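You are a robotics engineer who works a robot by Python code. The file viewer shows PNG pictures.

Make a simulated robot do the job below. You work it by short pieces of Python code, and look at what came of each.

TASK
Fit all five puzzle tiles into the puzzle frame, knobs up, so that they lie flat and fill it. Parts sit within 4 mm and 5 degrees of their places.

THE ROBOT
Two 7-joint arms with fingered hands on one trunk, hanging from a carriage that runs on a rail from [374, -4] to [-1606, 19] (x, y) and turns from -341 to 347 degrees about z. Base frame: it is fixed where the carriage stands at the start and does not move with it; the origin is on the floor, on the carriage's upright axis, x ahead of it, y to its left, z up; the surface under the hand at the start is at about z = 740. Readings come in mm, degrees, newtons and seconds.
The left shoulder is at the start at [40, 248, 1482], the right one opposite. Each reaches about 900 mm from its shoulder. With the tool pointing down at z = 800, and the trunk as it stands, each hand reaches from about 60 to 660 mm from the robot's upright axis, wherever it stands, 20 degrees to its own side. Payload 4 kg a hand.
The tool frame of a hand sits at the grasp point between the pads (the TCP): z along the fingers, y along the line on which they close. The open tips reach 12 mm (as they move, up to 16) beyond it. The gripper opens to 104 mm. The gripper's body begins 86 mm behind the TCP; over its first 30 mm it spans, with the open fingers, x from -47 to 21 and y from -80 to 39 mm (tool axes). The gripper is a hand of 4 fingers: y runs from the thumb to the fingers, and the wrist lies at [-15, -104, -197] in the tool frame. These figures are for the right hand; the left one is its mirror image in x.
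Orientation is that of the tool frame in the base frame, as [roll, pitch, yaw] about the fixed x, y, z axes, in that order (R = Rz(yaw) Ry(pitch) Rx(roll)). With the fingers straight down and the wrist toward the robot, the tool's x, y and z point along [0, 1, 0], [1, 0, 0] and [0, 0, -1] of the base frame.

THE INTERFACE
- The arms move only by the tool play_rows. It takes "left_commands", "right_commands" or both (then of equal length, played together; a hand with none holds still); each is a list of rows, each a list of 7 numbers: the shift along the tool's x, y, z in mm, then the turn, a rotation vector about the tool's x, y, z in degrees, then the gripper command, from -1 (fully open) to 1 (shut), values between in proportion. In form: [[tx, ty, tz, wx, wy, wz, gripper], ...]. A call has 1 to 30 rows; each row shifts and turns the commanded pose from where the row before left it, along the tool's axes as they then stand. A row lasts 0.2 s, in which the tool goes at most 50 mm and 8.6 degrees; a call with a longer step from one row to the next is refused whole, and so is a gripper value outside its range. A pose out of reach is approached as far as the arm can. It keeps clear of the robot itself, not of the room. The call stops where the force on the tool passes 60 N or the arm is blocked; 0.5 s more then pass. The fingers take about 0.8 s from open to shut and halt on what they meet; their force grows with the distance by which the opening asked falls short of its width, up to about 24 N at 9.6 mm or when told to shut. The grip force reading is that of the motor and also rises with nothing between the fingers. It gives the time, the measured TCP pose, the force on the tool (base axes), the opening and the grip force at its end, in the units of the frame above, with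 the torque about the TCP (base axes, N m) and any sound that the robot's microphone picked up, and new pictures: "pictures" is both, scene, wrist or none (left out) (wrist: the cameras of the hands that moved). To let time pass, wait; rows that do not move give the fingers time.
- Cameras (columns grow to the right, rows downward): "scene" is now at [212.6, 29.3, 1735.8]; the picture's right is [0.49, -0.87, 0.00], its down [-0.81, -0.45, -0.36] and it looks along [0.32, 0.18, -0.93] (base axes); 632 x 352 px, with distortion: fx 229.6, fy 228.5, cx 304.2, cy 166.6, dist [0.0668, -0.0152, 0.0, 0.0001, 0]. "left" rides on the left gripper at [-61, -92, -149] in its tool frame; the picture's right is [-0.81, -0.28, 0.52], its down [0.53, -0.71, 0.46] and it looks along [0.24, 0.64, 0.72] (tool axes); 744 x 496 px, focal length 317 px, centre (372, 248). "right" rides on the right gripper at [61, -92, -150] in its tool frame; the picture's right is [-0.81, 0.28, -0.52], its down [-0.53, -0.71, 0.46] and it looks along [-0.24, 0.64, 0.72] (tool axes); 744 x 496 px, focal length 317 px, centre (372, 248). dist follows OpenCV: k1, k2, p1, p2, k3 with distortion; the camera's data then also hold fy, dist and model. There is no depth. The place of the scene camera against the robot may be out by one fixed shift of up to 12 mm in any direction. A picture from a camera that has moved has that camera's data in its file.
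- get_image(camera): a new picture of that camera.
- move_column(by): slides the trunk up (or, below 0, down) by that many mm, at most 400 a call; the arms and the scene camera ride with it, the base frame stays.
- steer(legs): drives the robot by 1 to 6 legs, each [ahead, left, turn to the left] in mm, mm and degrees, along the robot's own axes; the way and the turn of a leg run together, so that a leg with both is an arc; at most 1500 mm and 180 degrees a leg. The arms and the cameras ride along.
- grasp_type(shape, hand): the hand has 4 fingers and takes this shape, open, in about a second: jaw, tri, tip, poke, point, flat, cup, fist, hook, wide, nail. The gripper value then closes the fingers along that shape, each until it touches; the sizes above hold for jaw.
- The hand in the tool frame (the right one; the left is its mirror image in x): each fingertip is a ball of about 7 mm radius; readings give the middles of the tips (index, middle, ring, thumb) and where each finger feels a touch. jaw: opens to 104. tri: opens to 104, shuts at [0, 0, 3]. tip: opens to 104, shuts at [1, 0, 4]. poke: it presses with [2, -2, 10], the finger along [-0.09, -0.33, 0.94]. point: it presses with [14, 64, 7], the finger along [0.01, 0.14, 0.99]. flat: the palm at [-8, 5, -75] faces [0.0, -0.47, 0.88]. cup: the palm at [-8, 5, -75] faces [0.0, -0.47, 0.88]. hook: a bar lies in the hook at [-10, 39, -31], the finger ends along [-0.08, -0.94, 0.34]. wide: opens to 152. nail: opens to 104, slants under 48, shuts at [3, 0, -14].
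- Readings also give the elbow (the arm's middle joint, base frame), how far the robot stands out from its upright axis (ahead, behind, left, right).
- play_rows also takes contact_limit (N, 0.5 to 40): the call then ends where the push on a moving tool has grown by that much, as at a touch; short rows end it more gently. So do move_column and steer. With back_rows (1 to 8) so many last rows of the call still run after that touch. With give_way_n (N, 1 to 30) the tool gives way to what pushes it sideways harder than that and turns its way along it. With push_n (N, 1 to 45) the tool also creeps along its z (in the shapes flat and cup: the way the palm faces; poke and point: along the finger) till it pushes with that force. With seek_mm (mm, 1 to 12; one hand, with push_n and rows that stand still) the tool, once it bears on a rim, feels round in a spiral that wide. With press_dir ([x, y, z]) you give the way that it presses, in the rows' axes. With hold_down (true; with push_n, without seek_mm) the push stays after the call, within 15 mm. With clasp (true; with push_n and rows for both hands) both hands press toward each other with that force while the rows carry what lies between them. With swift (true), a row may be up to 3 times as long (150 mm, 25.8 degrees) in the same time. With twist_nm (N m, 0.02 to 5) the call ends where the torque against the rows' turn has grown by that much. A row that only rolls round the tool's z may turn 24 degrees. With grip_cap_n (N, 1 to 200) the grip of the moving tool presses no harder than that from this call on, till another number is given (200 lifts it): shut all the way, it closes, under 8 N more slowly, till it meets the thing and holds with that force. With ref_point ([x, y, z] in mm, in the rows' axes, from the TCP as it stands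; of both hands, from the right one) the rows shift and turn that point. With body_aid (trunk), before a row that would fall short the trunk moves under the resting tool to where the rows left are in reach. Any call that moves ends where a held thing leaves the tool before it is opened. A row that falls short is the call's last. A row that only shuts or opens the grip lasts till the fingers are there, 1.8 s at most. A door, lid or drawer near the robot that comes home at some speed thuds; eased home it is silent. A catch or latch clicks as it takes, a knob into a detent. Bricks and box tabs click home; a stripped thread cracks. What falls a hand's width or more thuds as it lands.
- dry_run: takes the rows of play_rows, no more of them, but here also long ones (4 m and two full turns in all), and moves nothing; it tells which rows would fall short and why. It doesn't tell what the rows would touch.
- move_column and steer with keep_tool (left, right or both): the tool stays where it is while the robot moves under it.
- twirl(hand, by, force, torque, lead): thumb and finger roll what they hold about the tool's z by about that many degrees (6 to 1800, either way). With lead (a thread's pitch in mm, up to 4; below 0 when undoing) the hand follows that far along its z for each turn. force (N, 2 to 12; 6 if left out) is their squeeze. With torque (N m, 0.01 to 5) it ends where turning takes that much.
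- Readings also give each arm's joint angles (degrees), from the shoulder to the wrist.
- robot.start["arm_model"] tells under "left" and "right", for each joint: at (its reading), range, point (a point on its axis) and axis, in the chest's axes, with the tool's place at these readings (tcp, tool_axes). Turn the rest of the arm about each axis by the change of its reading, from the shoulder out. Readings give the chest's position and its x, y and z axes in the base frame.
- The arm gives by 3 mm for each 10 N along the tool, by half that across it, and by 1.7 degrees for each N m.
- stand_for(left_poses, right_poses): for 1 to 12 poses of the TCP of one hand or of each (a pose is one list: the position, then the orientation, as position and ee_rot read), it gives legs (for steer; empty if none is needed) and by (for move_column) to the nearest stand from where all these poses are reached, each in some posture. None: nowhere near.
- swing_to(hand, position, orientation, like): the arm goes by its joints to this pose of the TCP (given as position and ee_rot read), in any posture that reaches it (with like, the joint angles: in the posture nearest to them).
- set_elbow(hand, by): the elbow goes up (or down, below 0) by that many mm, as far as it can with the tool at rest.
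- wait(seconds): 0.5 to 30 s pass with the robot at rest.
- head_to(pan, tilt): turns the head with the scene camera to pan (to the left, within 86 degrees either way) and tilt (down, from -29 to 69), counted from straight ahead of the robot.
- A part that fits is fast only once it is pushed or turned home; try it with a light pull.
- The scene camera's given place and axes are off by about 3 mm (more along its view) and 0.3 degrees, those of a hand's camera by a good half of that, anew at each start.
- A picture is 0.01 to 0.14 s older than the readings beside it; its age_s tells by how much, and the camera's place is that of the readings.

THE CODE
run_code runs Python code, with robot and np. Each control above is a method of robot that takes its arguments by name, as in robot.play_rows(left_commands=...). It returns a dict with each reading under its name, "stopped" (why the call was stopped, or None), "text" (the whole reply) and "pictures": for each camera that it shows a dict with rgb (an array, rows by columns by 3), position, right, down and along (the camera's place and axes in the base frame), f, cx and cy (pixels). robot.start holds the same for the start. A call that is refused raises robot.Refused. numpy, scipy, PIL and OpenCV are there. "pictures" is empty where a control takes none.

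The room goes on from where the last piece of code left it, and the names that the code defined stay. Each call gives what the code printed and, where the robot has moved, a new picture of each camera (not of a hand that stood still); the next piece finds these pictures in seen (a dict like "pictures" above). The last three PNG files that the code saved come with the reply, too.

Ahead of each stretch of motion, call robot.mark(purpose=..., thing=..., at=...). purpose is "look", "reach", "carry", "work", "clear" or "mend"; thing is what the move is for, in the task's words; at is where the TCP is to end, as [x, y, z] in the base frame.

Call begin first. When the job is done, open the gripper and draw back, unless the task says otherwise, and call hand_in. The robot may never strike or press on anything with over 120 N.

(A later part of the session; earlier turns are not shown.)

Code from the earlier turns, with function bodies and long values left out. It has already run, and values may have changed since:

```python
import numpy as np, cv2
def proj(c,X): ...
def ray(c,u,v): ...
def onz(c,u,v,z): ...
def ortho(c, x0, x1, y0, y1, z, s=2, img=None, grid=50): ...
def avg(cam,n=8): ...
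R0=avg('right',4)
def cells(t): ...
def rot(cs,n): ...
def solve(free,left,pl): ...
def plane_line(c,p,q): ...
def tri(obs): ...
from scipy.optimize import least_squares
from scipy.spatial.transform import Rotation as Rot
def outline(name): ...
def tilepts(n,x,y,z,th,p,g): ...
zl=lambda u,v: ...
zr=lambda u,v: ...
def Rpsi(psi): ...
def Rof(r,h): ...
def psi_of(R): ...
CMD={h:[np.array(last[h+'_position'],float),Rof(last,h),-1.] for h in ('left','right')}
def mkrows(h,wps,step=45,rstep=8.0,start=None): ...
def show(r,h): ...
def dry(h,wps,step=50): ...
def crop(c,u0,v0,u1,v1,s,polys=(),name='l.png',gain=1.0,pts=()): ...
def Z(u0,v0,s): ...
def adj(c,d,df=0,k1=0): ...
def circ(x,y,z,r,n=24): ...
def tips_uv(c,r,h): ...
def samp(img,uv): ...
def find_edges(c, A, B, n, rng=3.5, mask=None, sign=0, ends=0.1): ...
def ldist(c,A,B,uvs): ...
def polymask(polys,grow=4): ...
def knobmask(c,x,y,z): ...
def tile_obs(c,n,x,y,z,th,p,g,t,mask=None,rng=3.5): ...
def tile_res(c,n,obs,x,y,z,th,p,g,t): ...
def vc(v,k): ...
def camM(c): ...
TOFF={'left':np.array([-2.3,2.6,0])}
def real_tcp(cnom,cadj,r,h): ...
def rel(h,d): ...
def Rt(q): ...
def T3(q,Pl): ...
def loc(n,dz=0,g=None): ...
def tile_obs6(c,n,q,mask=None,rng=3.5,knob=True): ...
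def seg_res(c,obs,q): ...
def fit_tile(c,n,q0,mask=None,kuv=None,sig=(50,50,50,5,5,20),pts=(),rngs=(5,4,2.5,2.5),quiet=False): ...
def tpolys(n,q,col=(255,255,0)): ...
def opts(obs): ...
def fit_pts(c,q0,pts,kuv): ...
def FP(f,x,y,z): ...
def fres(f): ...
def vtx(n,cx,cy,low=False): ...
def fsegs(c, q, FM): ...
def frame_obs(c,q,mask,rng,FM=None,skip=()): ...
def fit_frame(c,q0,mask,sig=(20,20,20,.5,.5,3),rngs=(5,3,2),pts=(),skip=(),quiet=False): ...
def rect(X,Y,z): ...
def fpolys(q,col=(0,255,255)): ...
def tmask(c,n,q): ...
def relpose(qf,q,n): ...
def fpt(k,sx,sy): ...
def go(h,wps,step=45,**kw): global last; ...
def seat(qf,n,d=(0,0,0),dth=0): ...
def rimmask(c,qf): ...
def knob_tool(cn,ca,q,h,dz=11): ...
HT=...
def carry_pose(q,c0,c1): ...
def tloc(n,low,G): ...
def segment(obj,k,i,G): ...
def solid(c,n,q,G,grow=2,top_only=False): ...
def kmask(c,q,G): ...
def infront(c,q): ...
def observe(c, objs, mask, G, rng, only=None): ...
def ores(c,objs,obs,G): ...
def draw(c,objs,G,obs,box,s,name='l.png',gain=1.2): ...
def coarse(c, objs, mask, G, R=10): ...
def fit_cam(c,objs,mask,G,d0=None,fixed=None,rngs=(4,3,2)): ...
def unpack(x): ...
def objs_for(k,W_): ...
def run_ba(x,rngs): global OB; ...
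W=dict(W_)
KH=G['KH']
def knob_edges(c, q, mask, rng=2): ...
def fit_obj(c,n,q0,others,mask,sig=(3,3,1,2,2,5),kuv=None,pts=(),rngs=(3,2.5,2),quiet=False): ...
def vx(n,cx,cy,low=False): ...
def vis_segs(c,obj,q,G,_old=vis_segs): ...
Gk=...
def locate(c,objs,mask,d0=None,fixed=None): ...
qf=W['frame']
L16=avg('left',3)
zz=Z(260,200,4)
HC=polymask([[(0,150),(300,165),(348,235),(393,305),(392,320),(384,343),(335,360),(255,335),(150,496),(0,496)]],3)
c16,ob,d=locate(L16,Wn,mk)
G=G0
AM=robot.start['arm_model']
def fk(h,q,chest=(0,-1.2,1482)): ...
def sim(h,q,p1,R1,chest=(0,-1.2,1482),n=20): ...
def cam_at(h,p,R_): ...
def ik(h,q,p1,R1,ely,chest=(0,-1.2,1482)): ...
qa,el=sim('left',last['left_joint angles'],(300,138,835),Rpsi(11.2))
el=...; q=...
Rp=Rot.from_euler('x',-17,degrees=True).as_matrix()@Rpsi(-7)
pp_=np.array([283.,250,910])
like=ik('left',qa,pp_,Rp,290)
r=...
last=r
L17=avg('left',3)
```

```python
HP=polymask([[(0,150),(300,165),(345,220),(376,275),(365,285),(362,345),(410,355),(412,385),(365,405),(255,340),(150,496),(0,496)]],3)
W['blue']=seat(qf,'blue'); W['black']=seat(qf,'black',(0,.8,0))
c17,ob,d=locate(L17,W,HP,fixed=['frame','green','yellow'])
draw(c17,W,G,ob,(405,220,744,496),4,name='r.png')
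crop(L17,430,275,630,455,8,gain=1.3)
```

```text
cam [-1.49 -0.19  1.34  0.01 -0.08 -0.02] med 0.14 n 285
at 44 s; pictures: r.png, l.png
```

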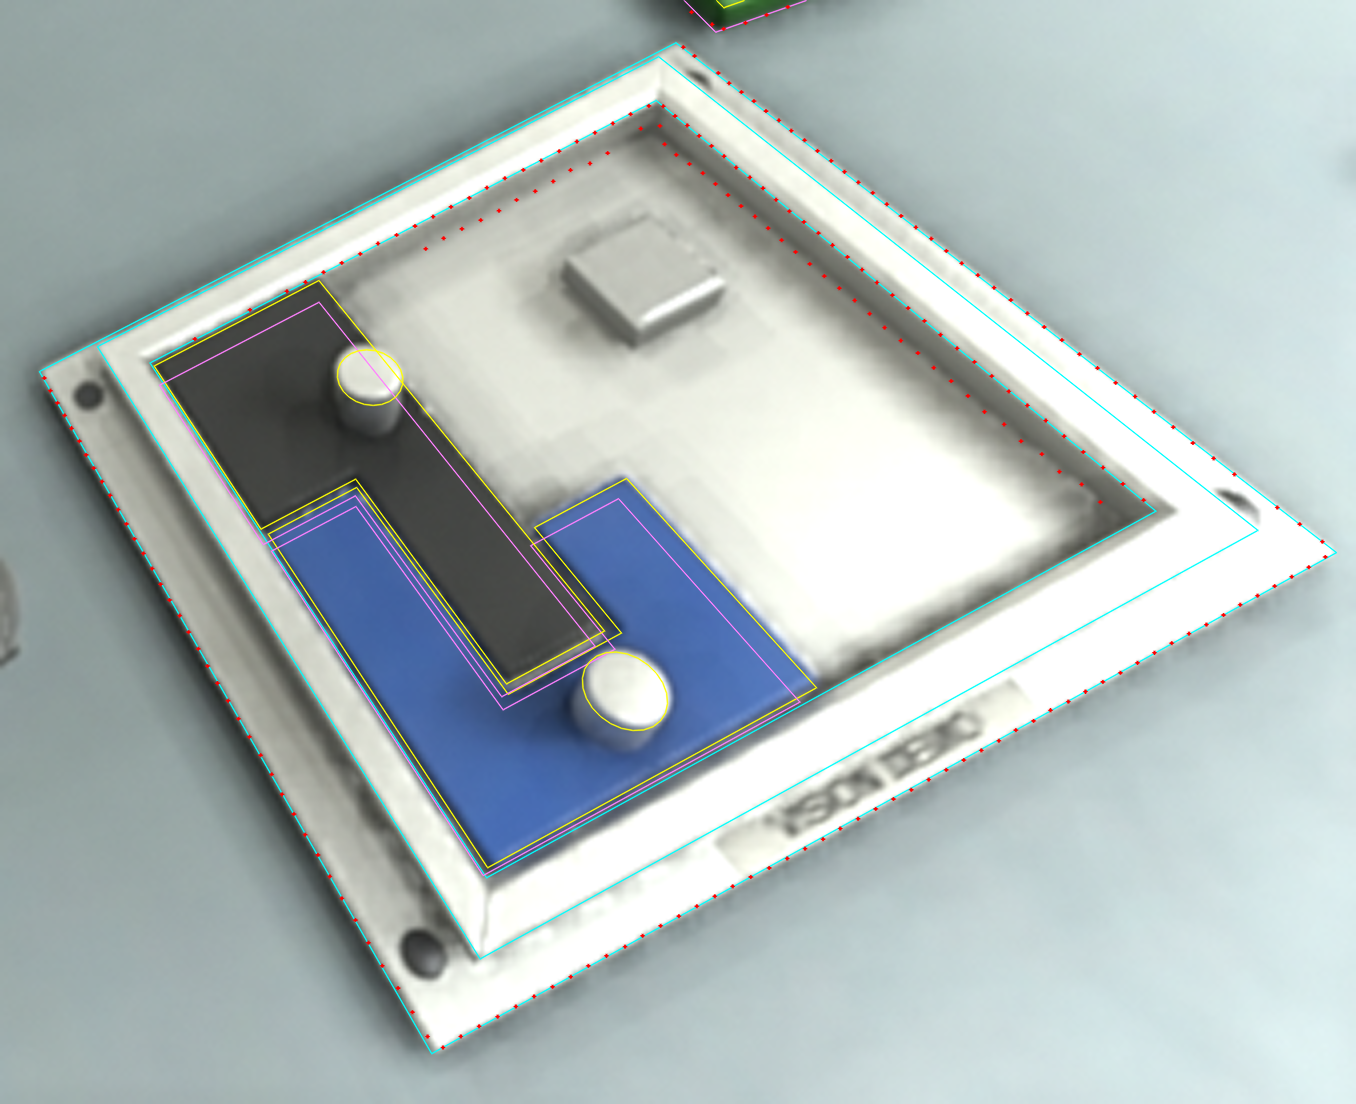

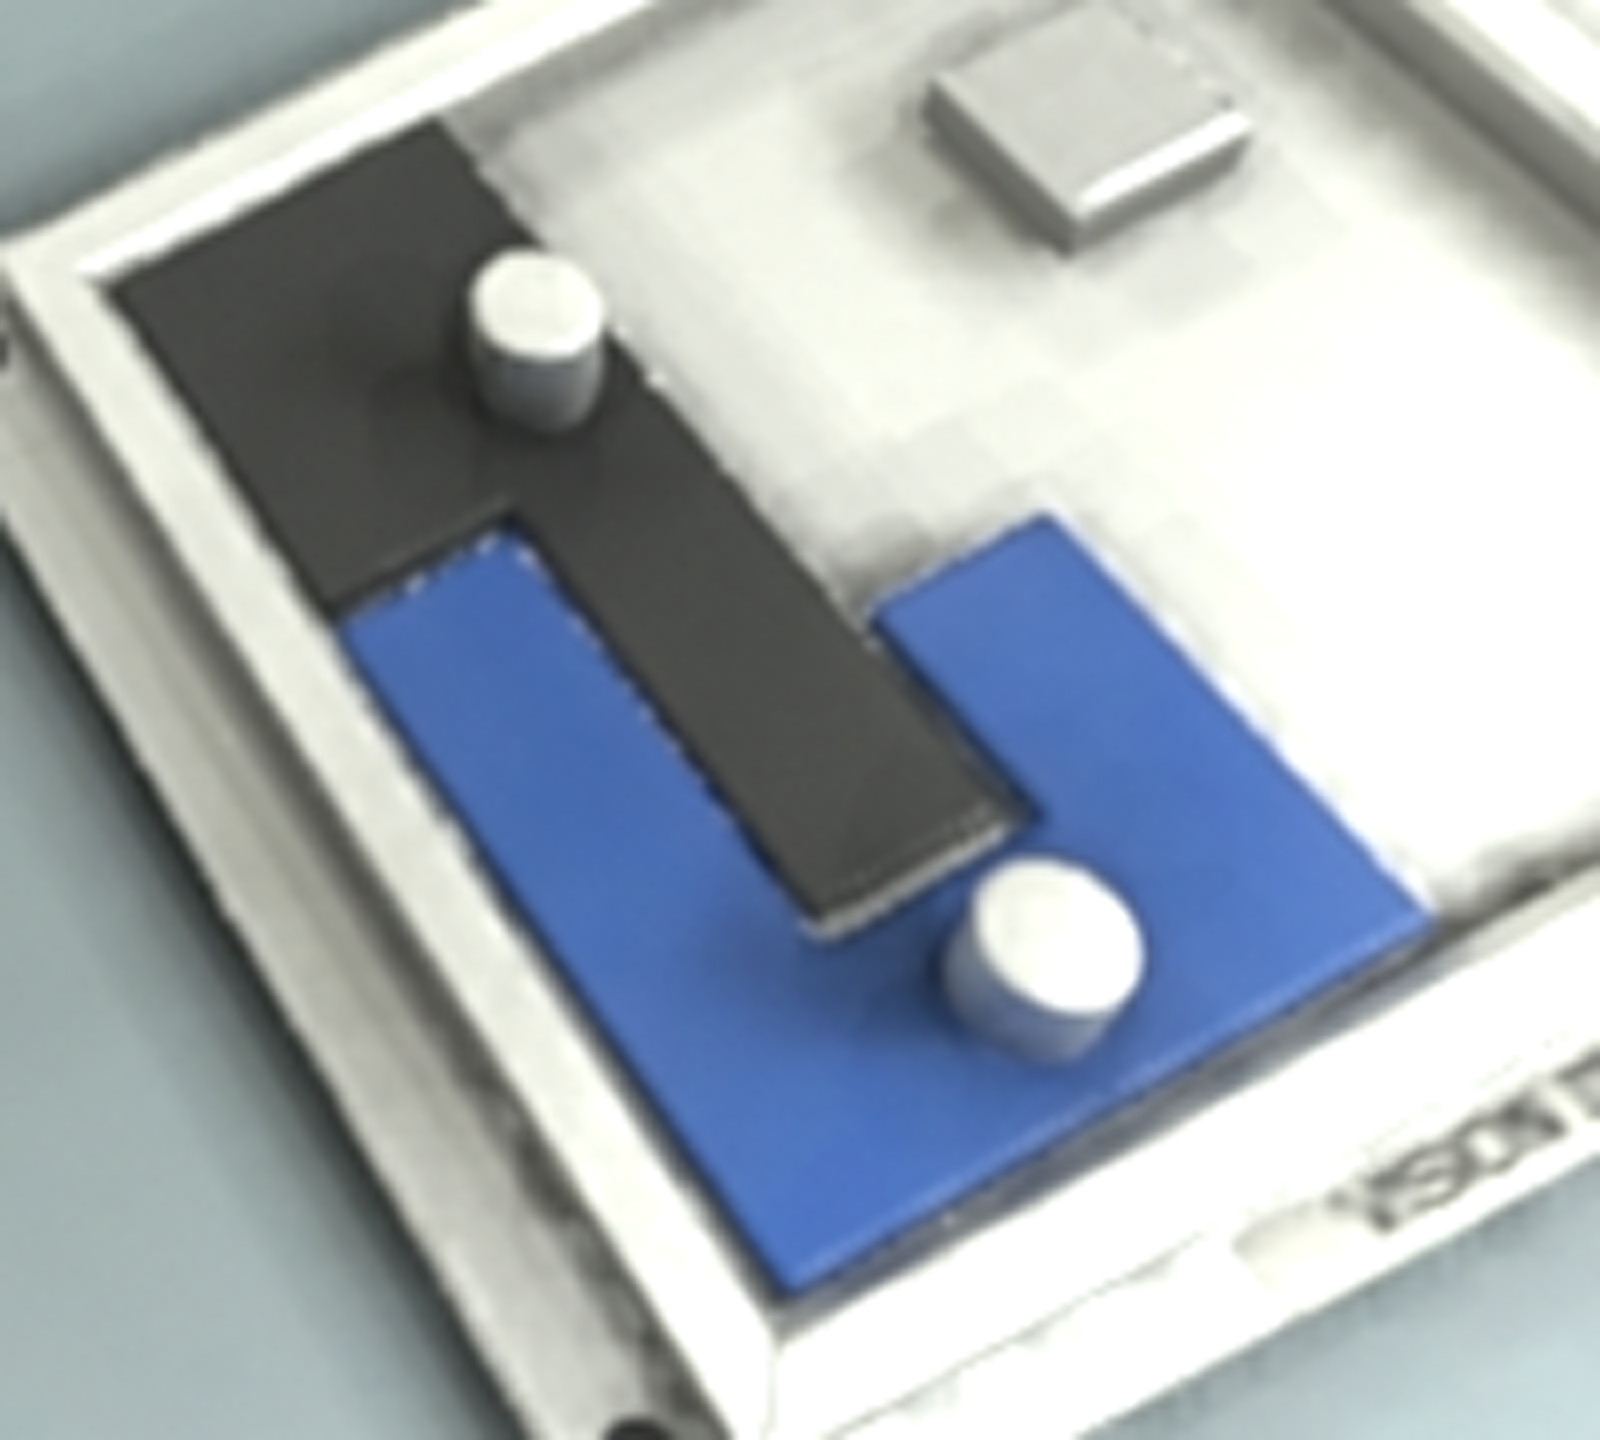

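```python
def fit_multi(views,n,q0,others,sig=(3,3,3,3,3,5),rngs=(2.5,2),Gx=None):
    # views: (cam,mask,kuv,pts)
    g=Gx or G; q=np.array(q0,float); q0=q.copy()
    def ex(q):
        r_=[np.zeros(0)]
        for c,m,kuv,pts in views:
            if kuv is not None: r_.append((proj(c,T3(q,[0,0,g['KH']]))-kuv)/.3)
            for P_,uv in pts: r_.append((proj(c,T3(q,P_))-uv)/.7)
        return np.concatenate(r_)
    if len(ex(q))>=6: q=least_squares(lambda q:np.r_[ex(q),(q-q0)/sig],q).x
    for rng in rngs:
        obs=[observe(c,{**others,n:q},m,g,rng,only=[n]) for c,m,_,_ in views]
        o=least_squares(lambda q:np.r_[np.concatenate([np.zeros(0)]+[e for v_,ob_ in zip(views,obs) for e in ores(v_[0],{n:q},ob_,g)])/.6,ex(q),(q-q0)/sig],q,loss='soft_l1'); q=o.x
    print(n,np.round(q,2),'sd',np.round(np.sqrt(np.diag(np.linalg.inv(o.jac.T@o.jac))),2),np.round(ex(q)*.3,1))
    for v_,ob_ in zip(views,obs): print('   ',[(o_[1]+str(o_[2]),len(e),round(float(np.median(e)),1)) for o_,e in zip(ob_,ores(v_[0],{n:q},ob_,g))])
    return q,obs
z8=Z(430,275,8)
q,_=fit_multi([(c17,HP,z8(1058,936),[]),(c16,HC,zz(385,1116),[])],'blue',seat(qf,'blue'),{'frame':qf,'black':W['black']}); relpose(qf,q,'blue'); W['blue']=q
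q,_=fit_multi([(c17,HP,z8(536,301),[]),(c16,HC,None,[])],'black',W['black'],{'frame':qf,'blue':W['blue']},Gx=Gk); relpose(qf,q,'black'); W['black']=q
dry('right',[((498,-42,920),-10),((500,-40,824),-10),((500,-40,860),-10),((302,50,860),85),((302,50,830),85)])
```

```text
blue [ 2.2452e+02  1.5468e+02  7.5751e+02  6.0000e-01 -1.2000e+00  1.4000e-01] sd [0.07 0.08 0.25 0.41 0.43 0.15] [ 0.  -0.2 -0.1  1.2]
    [('top0', 14, -0.2), ('top1', 5, -0.6), ('top3', 4, -0.7), ('top4', 12, 0.3), ('top5', 5, 0.1), ('top7', 18, -0.1)]
    [('low0', 23, 0.2), ('top1', 8, 0.6), ('top2', 11, 1.0), ('top3', 4, -0.4)]
blue off target (frame axes) [ 0.33 -0.54  1.34] yaw,tiltx,tilty [ 0.98  0.62 -1.19]
black [301.25 154.66 756.84  -1.06   2.46  -1.12] sd [0.12 0.16 0.4  1.25 0.68 0.32] [0.3 1.5]
    [('top0', 15, -0.1)]
    [('low0', 10, 0.2), ('top4', 4, 0.6), ('top5', 8, 0.1)]
black off target (frame axes) [-0.96  0.58  0.66] yaw,tiltx,tilty [-0.3  -1.09  2.44]
19 every row is in reach
right fingertips at the last pose, as now bent (base frame): [[301.0, 108.0, 825.0], [318.0, 107.0, 824.0], [334.0, 106.0, 829.0], [297.0, -9.0, 827.0]]
at 44 s; pictures: scene
```

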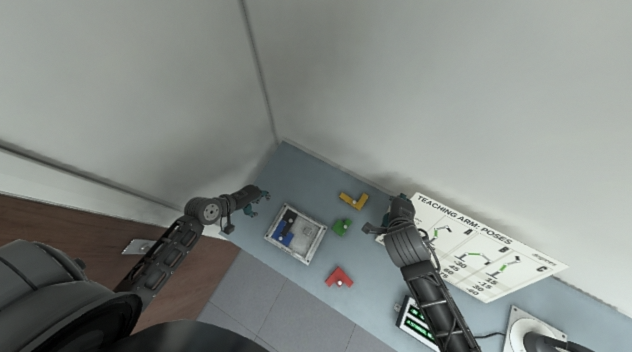

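```python
robot.mark(purpose='reach',thing='yellow puzzle tile',at=[500,-43,765])
r=robot.move_column(by=-60); show(r,'left')
r=robot.grasp_type(shape='tip',hand='right'); last=r
CMD['left'][0]=CMD['left'][0]-[0,0,60]
CMD['right']=[np.array(r['right_position'],float),Rpsi(0),-1.]
r=go('right',[((488,-58,850),-6,-0.2,42),((499,-43,792),-8,0.3,30)])
R1=avg('right',3); R1['r']=r
L18=avg('left',3); L18['r']=r
crop(R1,230,180,490,440,5,gain=1.2)
print(tips_uv(R1,r,'right'))
```

```text
left t 45.7 stop None pos [283.1, 248.8, 851.0] rot [177.7, 16.9, 82.5] F [-1.0, -0.5, -0.5] w 51.7 gf 0.2 
  elbow [-147.8, 300.9, 1160.8] out [517.0, 211.0, 395.0, 485.0] chest [0.4, -0.0, 1422.5] q [-40.7, 8.3, 8.8, 113.1, 45.4, -40.8, -25.4] 
  tips [[0.2, 33.7, 3.6], [8.2, -4.2, -46.6], [25.1, -7.6, -55.4], [-0.3, -34.2, 2.9]] {}
right t 48.3 stop None pos [500.0, -43.2, 791.2] rot [-179.6, 0.0, 82.1] F [-0.1, -1.1, 0.0] w 40.5 gf 10.1 
  elbow [154.2, -267.8, 1116.8] out [550.0, 211.0, 395.0, 348.0] chest [0.2, -0.0, 1422.6] q [16.8, 7.3, -51.3, 67.5, -16.9, -54.5, 67.9] 
  tips [[0.2, 23.3, 2.5], [-9.5, -3.5, -46.4], [-25.4, -7.4, -55.4], [-0.4, -27.2, 1.5]] {}
[array([375.63694891, 276.1031061 ]), array([431.97328127, 289.94086209]), array([470.61928621, 307.31173538]), array([351.63942064, 350.46454522])]
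at 48 s; pictures: scene, right, left, l.png
```

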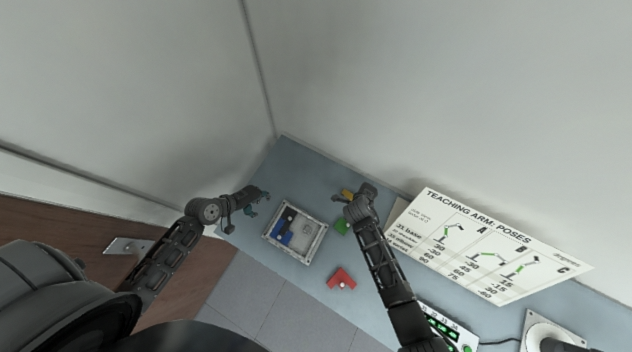

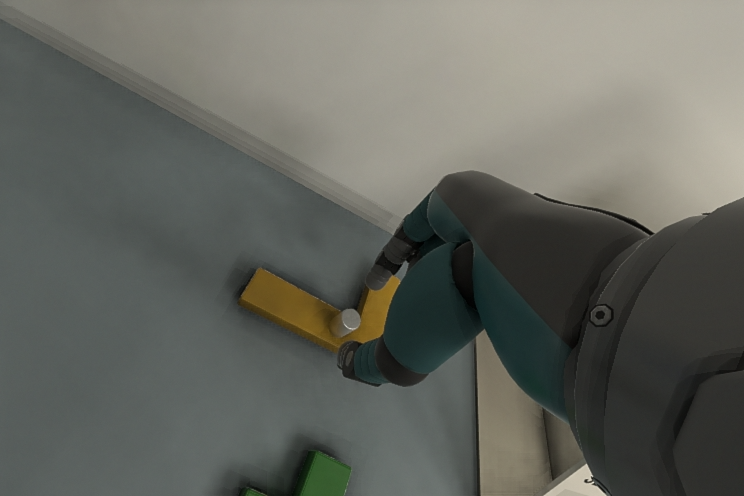

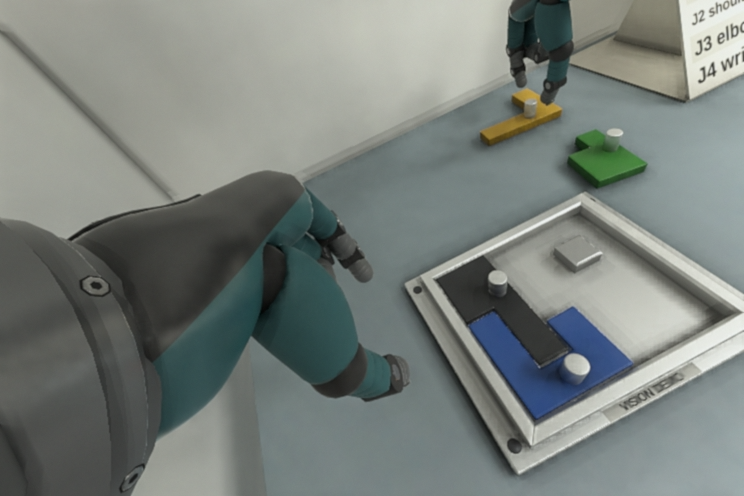

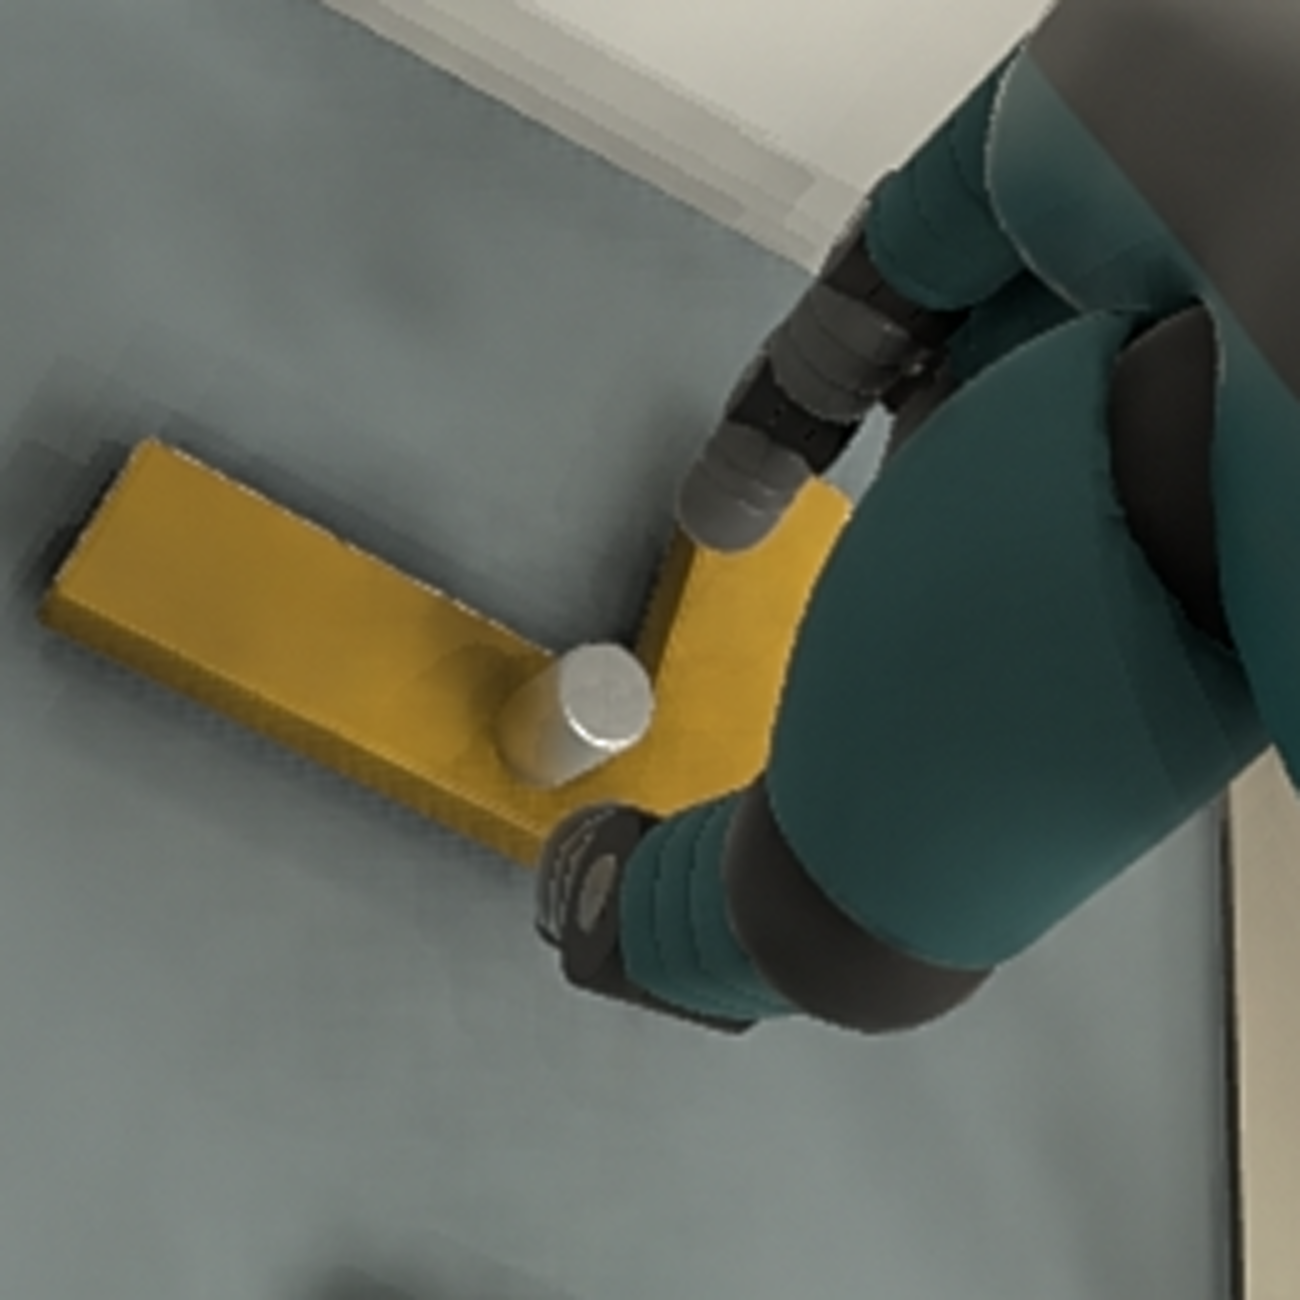

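```python
rr=robot.get_image(camera='right'); print({k:rr[k] for k in rr if 'right' in k})
HPl=HP|polymask([[(500,0),(580,0),(575,60),(558,105),(540,105),(510,85)]],3)
c18,ob,d=locate(L18,W,HPl,fixed=['frame','green','yellow'])
def mirror(m): return m[:,::-1].copy()
HT['right']=polymask([[(744,150),(444,165),(404,215),(364,275),(372,293),(390,285),(383,335),(340,340),(335,365),(345,380),(410,390),(489,340),(594,496),(744,496)]],3)
zy=Z(230,180,5)
pts=[(vx('yellow',-2.5,.5),zy(153,438)),(vx('yellow',-2.5,-.5),zy(50,588)),(vx('yellow',-2.5,-.5,1),zy(39,620)),((0,0,KH),zy(607,696))]
f=lambda d:np.concatenate([(proj(adj(R1,d),T3(W['yellow'],P_))-uv)/.5 for P_,uv in pts]+[d/[3,3,3,.4,.4,.4]])
d0=least_squares(f,np.zeros(6)).x; print(np.round(d0,2),np.round(f(d0)[:8]*.5,1))
cr1,ob1,d=locate(R1,{k:W[k] for k in ('yellow','green')},HT['right'],d0=d0)
TOFF['right']=np.zeros(3)
print('knob in tool, no offset',knob_tool(R1,cr1,W['yellow'],'right'))
draw(cr1,{k:W[k] for k in ('yellow','green')},G,ob1,(220,230,440,496),4,gain=1.5,name='r.png')
crop(L18,470,0,620,160,8,gain=1.3)
```

```text
{}
cam [ 0.49  0.36  1.69  0.18 -0.19  0.03] med 0.13 n 343
[-2.13 -2.58 -4.14  0.28 -0.38 -0.05] [-0.6 -0.4  0.6  0.4 -0.3 -0.2  0.2  0.1]
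cam [-3.54 -1.62 -4.66  0.24  0.26  0.66] med 0.34 n 70
knob in tool, no offset [-1.89571139  1.17290607 44.10206216]
at 48 s; pictures: r.png, l.png
```

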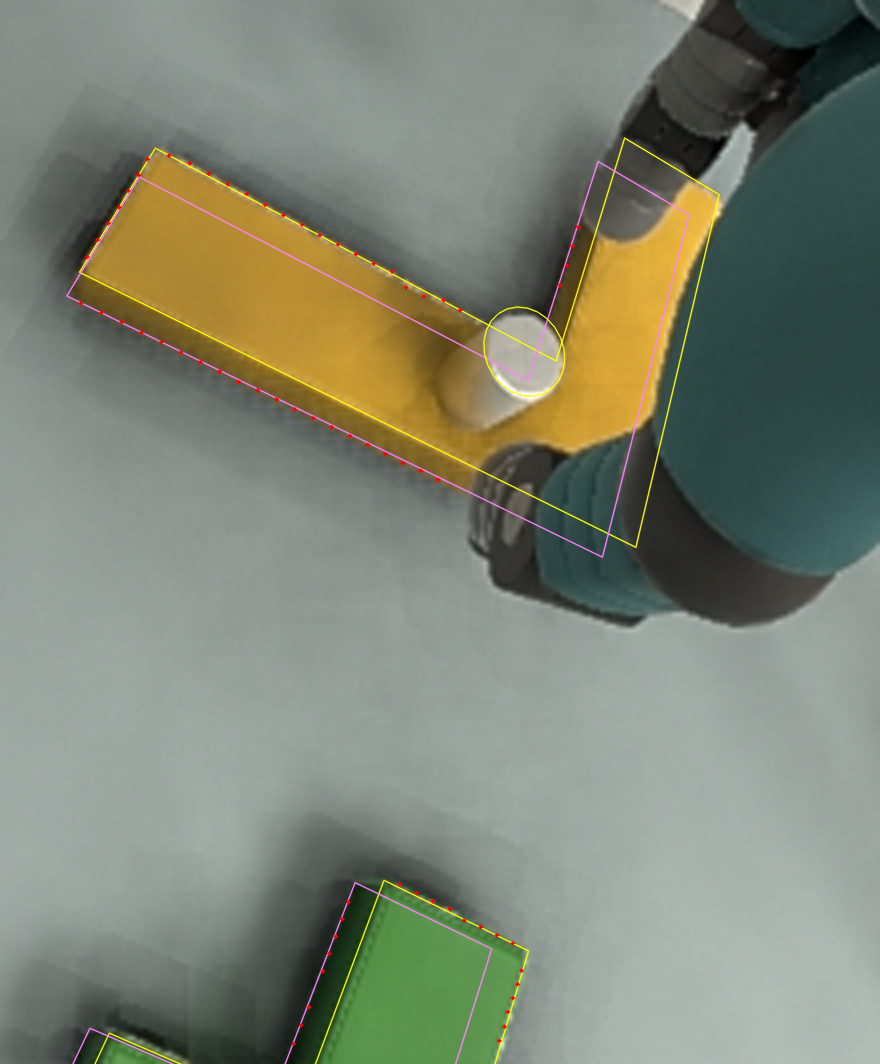

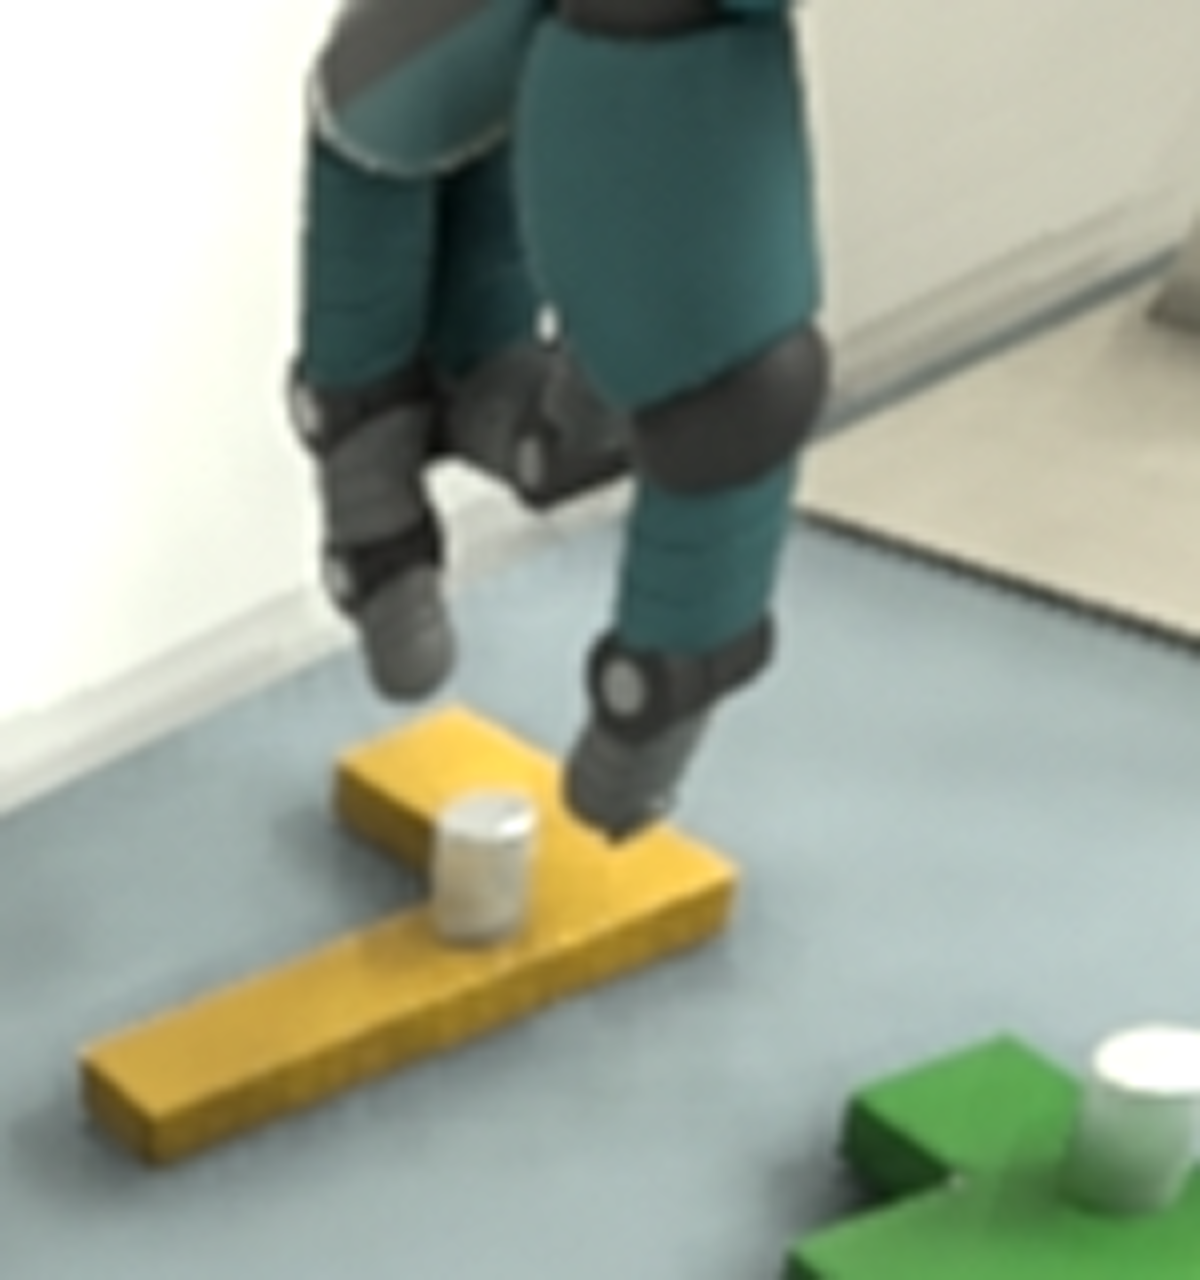

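```python
zl8=Z(470,0,8)
f=lambda d:np.r_[np.concatenate(ores(adj(R1,d),W,ob1,G))/.6,(proj(adj(R1,d),T3(W['yellow'],[0,0,KH]))-zy(607,696))/.2,d/[4,4,4,.4,.4,.4]]
d1=least_squares(f,d,loss='soft_l1').x; cr1=adj(R1,d1); print(np.round(d1,2))
I,e=tri([(c18,zl8(408,655)),(cr1,zy(730,499))]); K,e2=tri([(c18,zl8(490,813)),(cr1,zy(607,696))])
print(I,e,K,e2,T3(W['yellow'],[0,0,KH]))
Rtool=camM(cr1)@camM(R1).T@Rof(R1['r'],'right'); t0=real_tcp(R1,cr1,R1['r'],'right')
print('index in tool',Rtool.T@(I-t0),'read',R1['r']['right_fingertips'][0],'knob top in tool',Rtool.T@(K-t0))
print('thumb pred',(proj(c18,t0+Rtool@np.array([-.4,-27.2,1.5]))-[470,0])*8, (proj(cr1,t0+Rtool@np.array([-.4,-27.2,1.5]))-[230,180])*5)
print(Rtool.round(3))
```

```text
[-4.57 -3.96 -4.24 -0.31  0.45  0.39]
[523.17852897 -43.30720439 787.174713  ] [array([0.66, 0.03]), array([-0.57, -1.08])] [499.10395372 -39.86190119 770.47493843] [array([0.17, 0.02]), array([-0.16, -0.25])] [499.66425534 -39.89923508 770.41503348]
index in tool [-2.01502326 24.66686739  6.72826015] read [0.2, 23.3, 2.5] knob top in tool [-2.14241159  0.43920384 23.56275093]
thumb pred [603.5528102 745.2173052] [608.15884751 852.44140132]
[[ 0.149  0.989 -0.006]
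 [ 0.989 -0.149 -0.002]
 [-0.003 -0.005 -1.   ]]
at 48 s; pictures: none, as the robot has not moved
```

```python
TOFF['right']=np.array([0.56,1.7,3.5])
r=go('right',[(rel('right',(0.9,-0.1,-13)),-8,0.4,14),(rel('right',(0.9,-0.1,-27)),-8,0.45,8)])
r=robot.play_rows(right_commands=[[0,0,0,0,0,0,1.0]]*3,grip_cap_n=11); last=r; CMD['right'][2]=1.0; show(r,'right')
R2=avg('right',3); R2['r']=r
crop(R2,220,200,460,420,5,gain=1.4)
```

```text
right t 49.4 stop None pos [498.6, -42.2, 765.2] rot [-179.7, 0.0, 82.2] F [-0.1, -0.3, 0.0] w 27.5 gf 0.0 
  elbow [157.6, -252.9, 1118.1] out [548.0, 211.0, 395.0, 334.0] chest [0.3, -0.0, 1422.6] q [17.6, 4.9, -51.5, 60.3, -19.2, -50.0, 70.5] 
  tips [[-0.1, 21.3, 4.0], [-9.5, -3.5, -46.4], [-24.6, -7.0, -55.1], [0.1, -22.2, 3.4]] {}
right t 51.3 stop None pos [500.2, -42.8, 765.6] rot [-179.7, 0.0, 82.2] F [0.5, 0.3, 0.4] w 8.8 gf 11.2 
  elbow [157.6, -252.9, 1118.1] out [542.0, 211.0, 395.0, 335.0] chest [0.3, -0.0, 1422.6] q [17.6, 4.9, -51.5, 60.3, -19.2, -50.0, 70.4] 
  tips [[1.0, 11.2, 4.0], [-9.5, -3.3, -53.2], [-25.3, -7.1, -61.2], [0.4, -11.7, 3.0]] {'right_touch': [[-0.9, 7.4, 4.2], None, None, [0.0, -6.7, 2.6]]}
at 51 s; pictures: scene, right, l.png
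```

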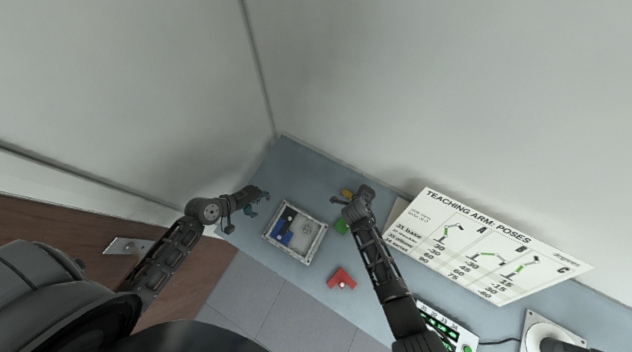

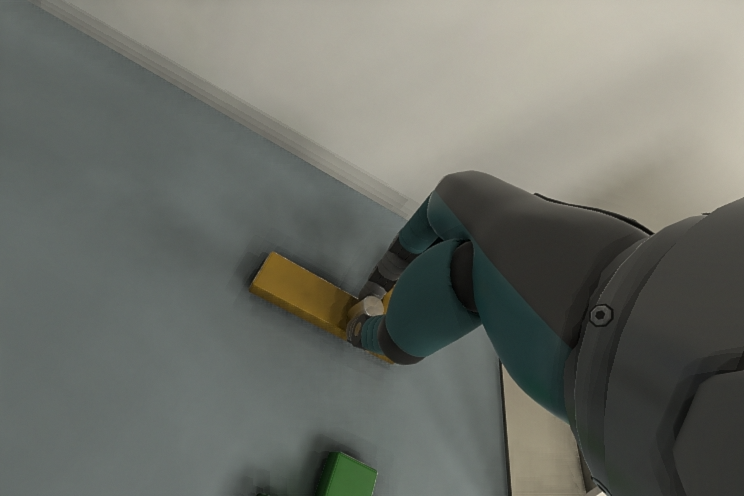

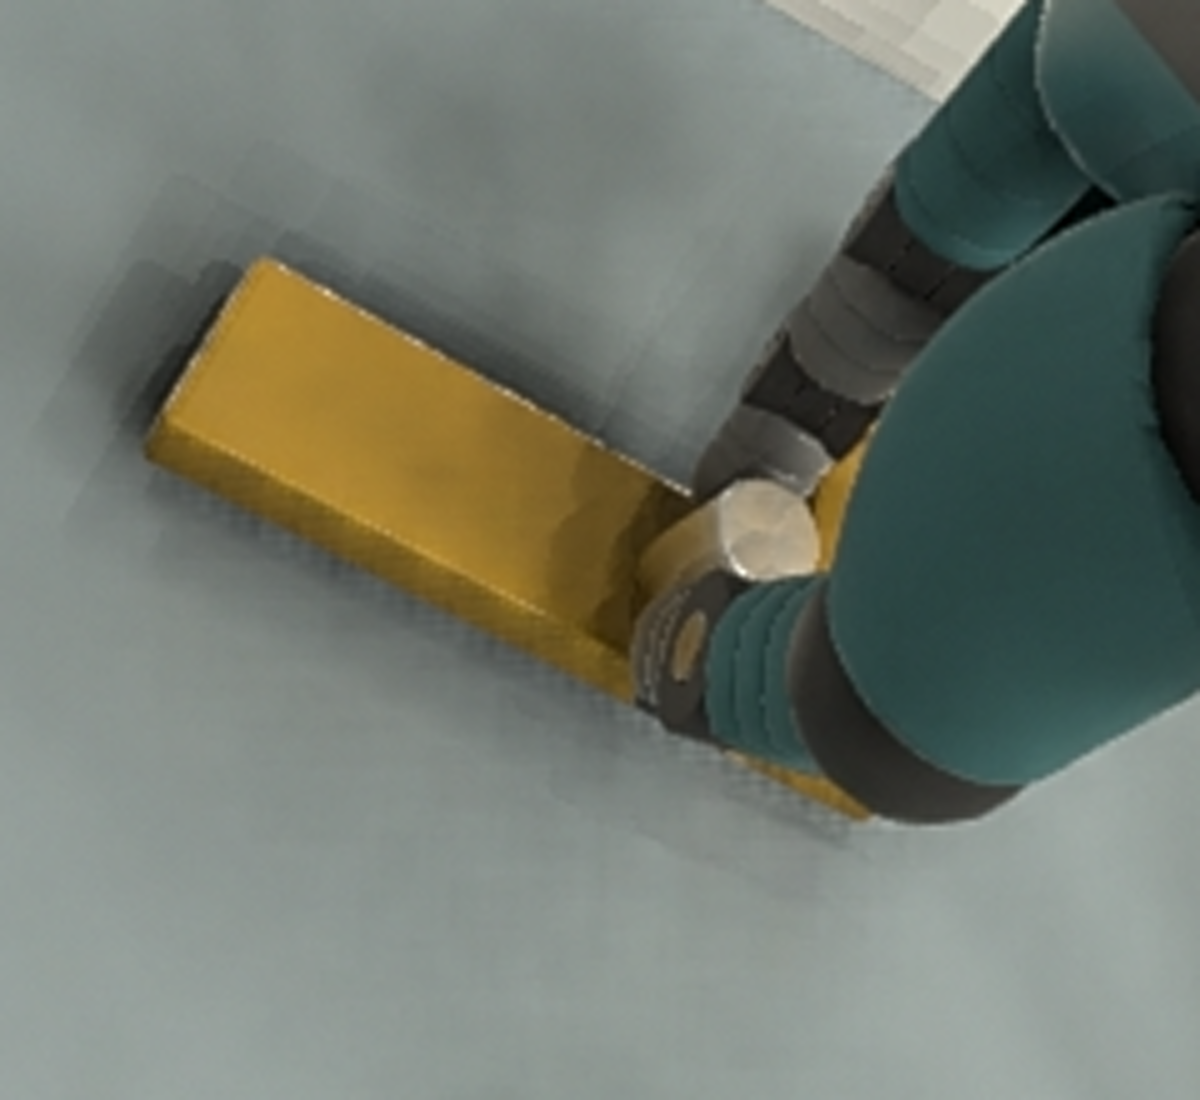

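```python
robot.mark(purpose='carry',thing='yellow puzzle tile',at=[302,47,772])
r=go('right',[(rel('right',(0,0,10)),-8,1,10),(rel('right',(-8,4,42)),-2,1,33),((330,36,807),72,1,25),((302,47,793),87.3,1,18)])
R3=avg('right',3); R3['r']=r
L19=avg('left',3)
crop(R3,130,130,530,496,3,gain=1.3,name='r.png')
crop(L19,420,120,744,400,4,gain=1.2)
```

```text
right t 54.8 stop None pos [302.4, 47.7, 790.7] rot [-179.9, 0.3, 177.2] F [-0.7, 0.2, -1.9] w 8.6 gf 10.7 
  elbow [247.4, -341.1, 1188.3] out [361.0, 211.0, 395.0, 417.0] chest [0.2, -0.2, 1422.8] q [42.6, 21.8, -104.3, 83.2, 52.3, -22.8, -13.7] 
  tips [[1.0, 11.2, 4.0], [-9.1, -3.3, -58.4], [-25.5, -5.7, -65.5], [0.4, -11.7, 3.0]] {'right_touch': [[0.1, 7.3, 3.6], None, None, [-0.6, -6.6, 3.1]]}
at 55 s; pictures: scene, right, r.png, l.png
```

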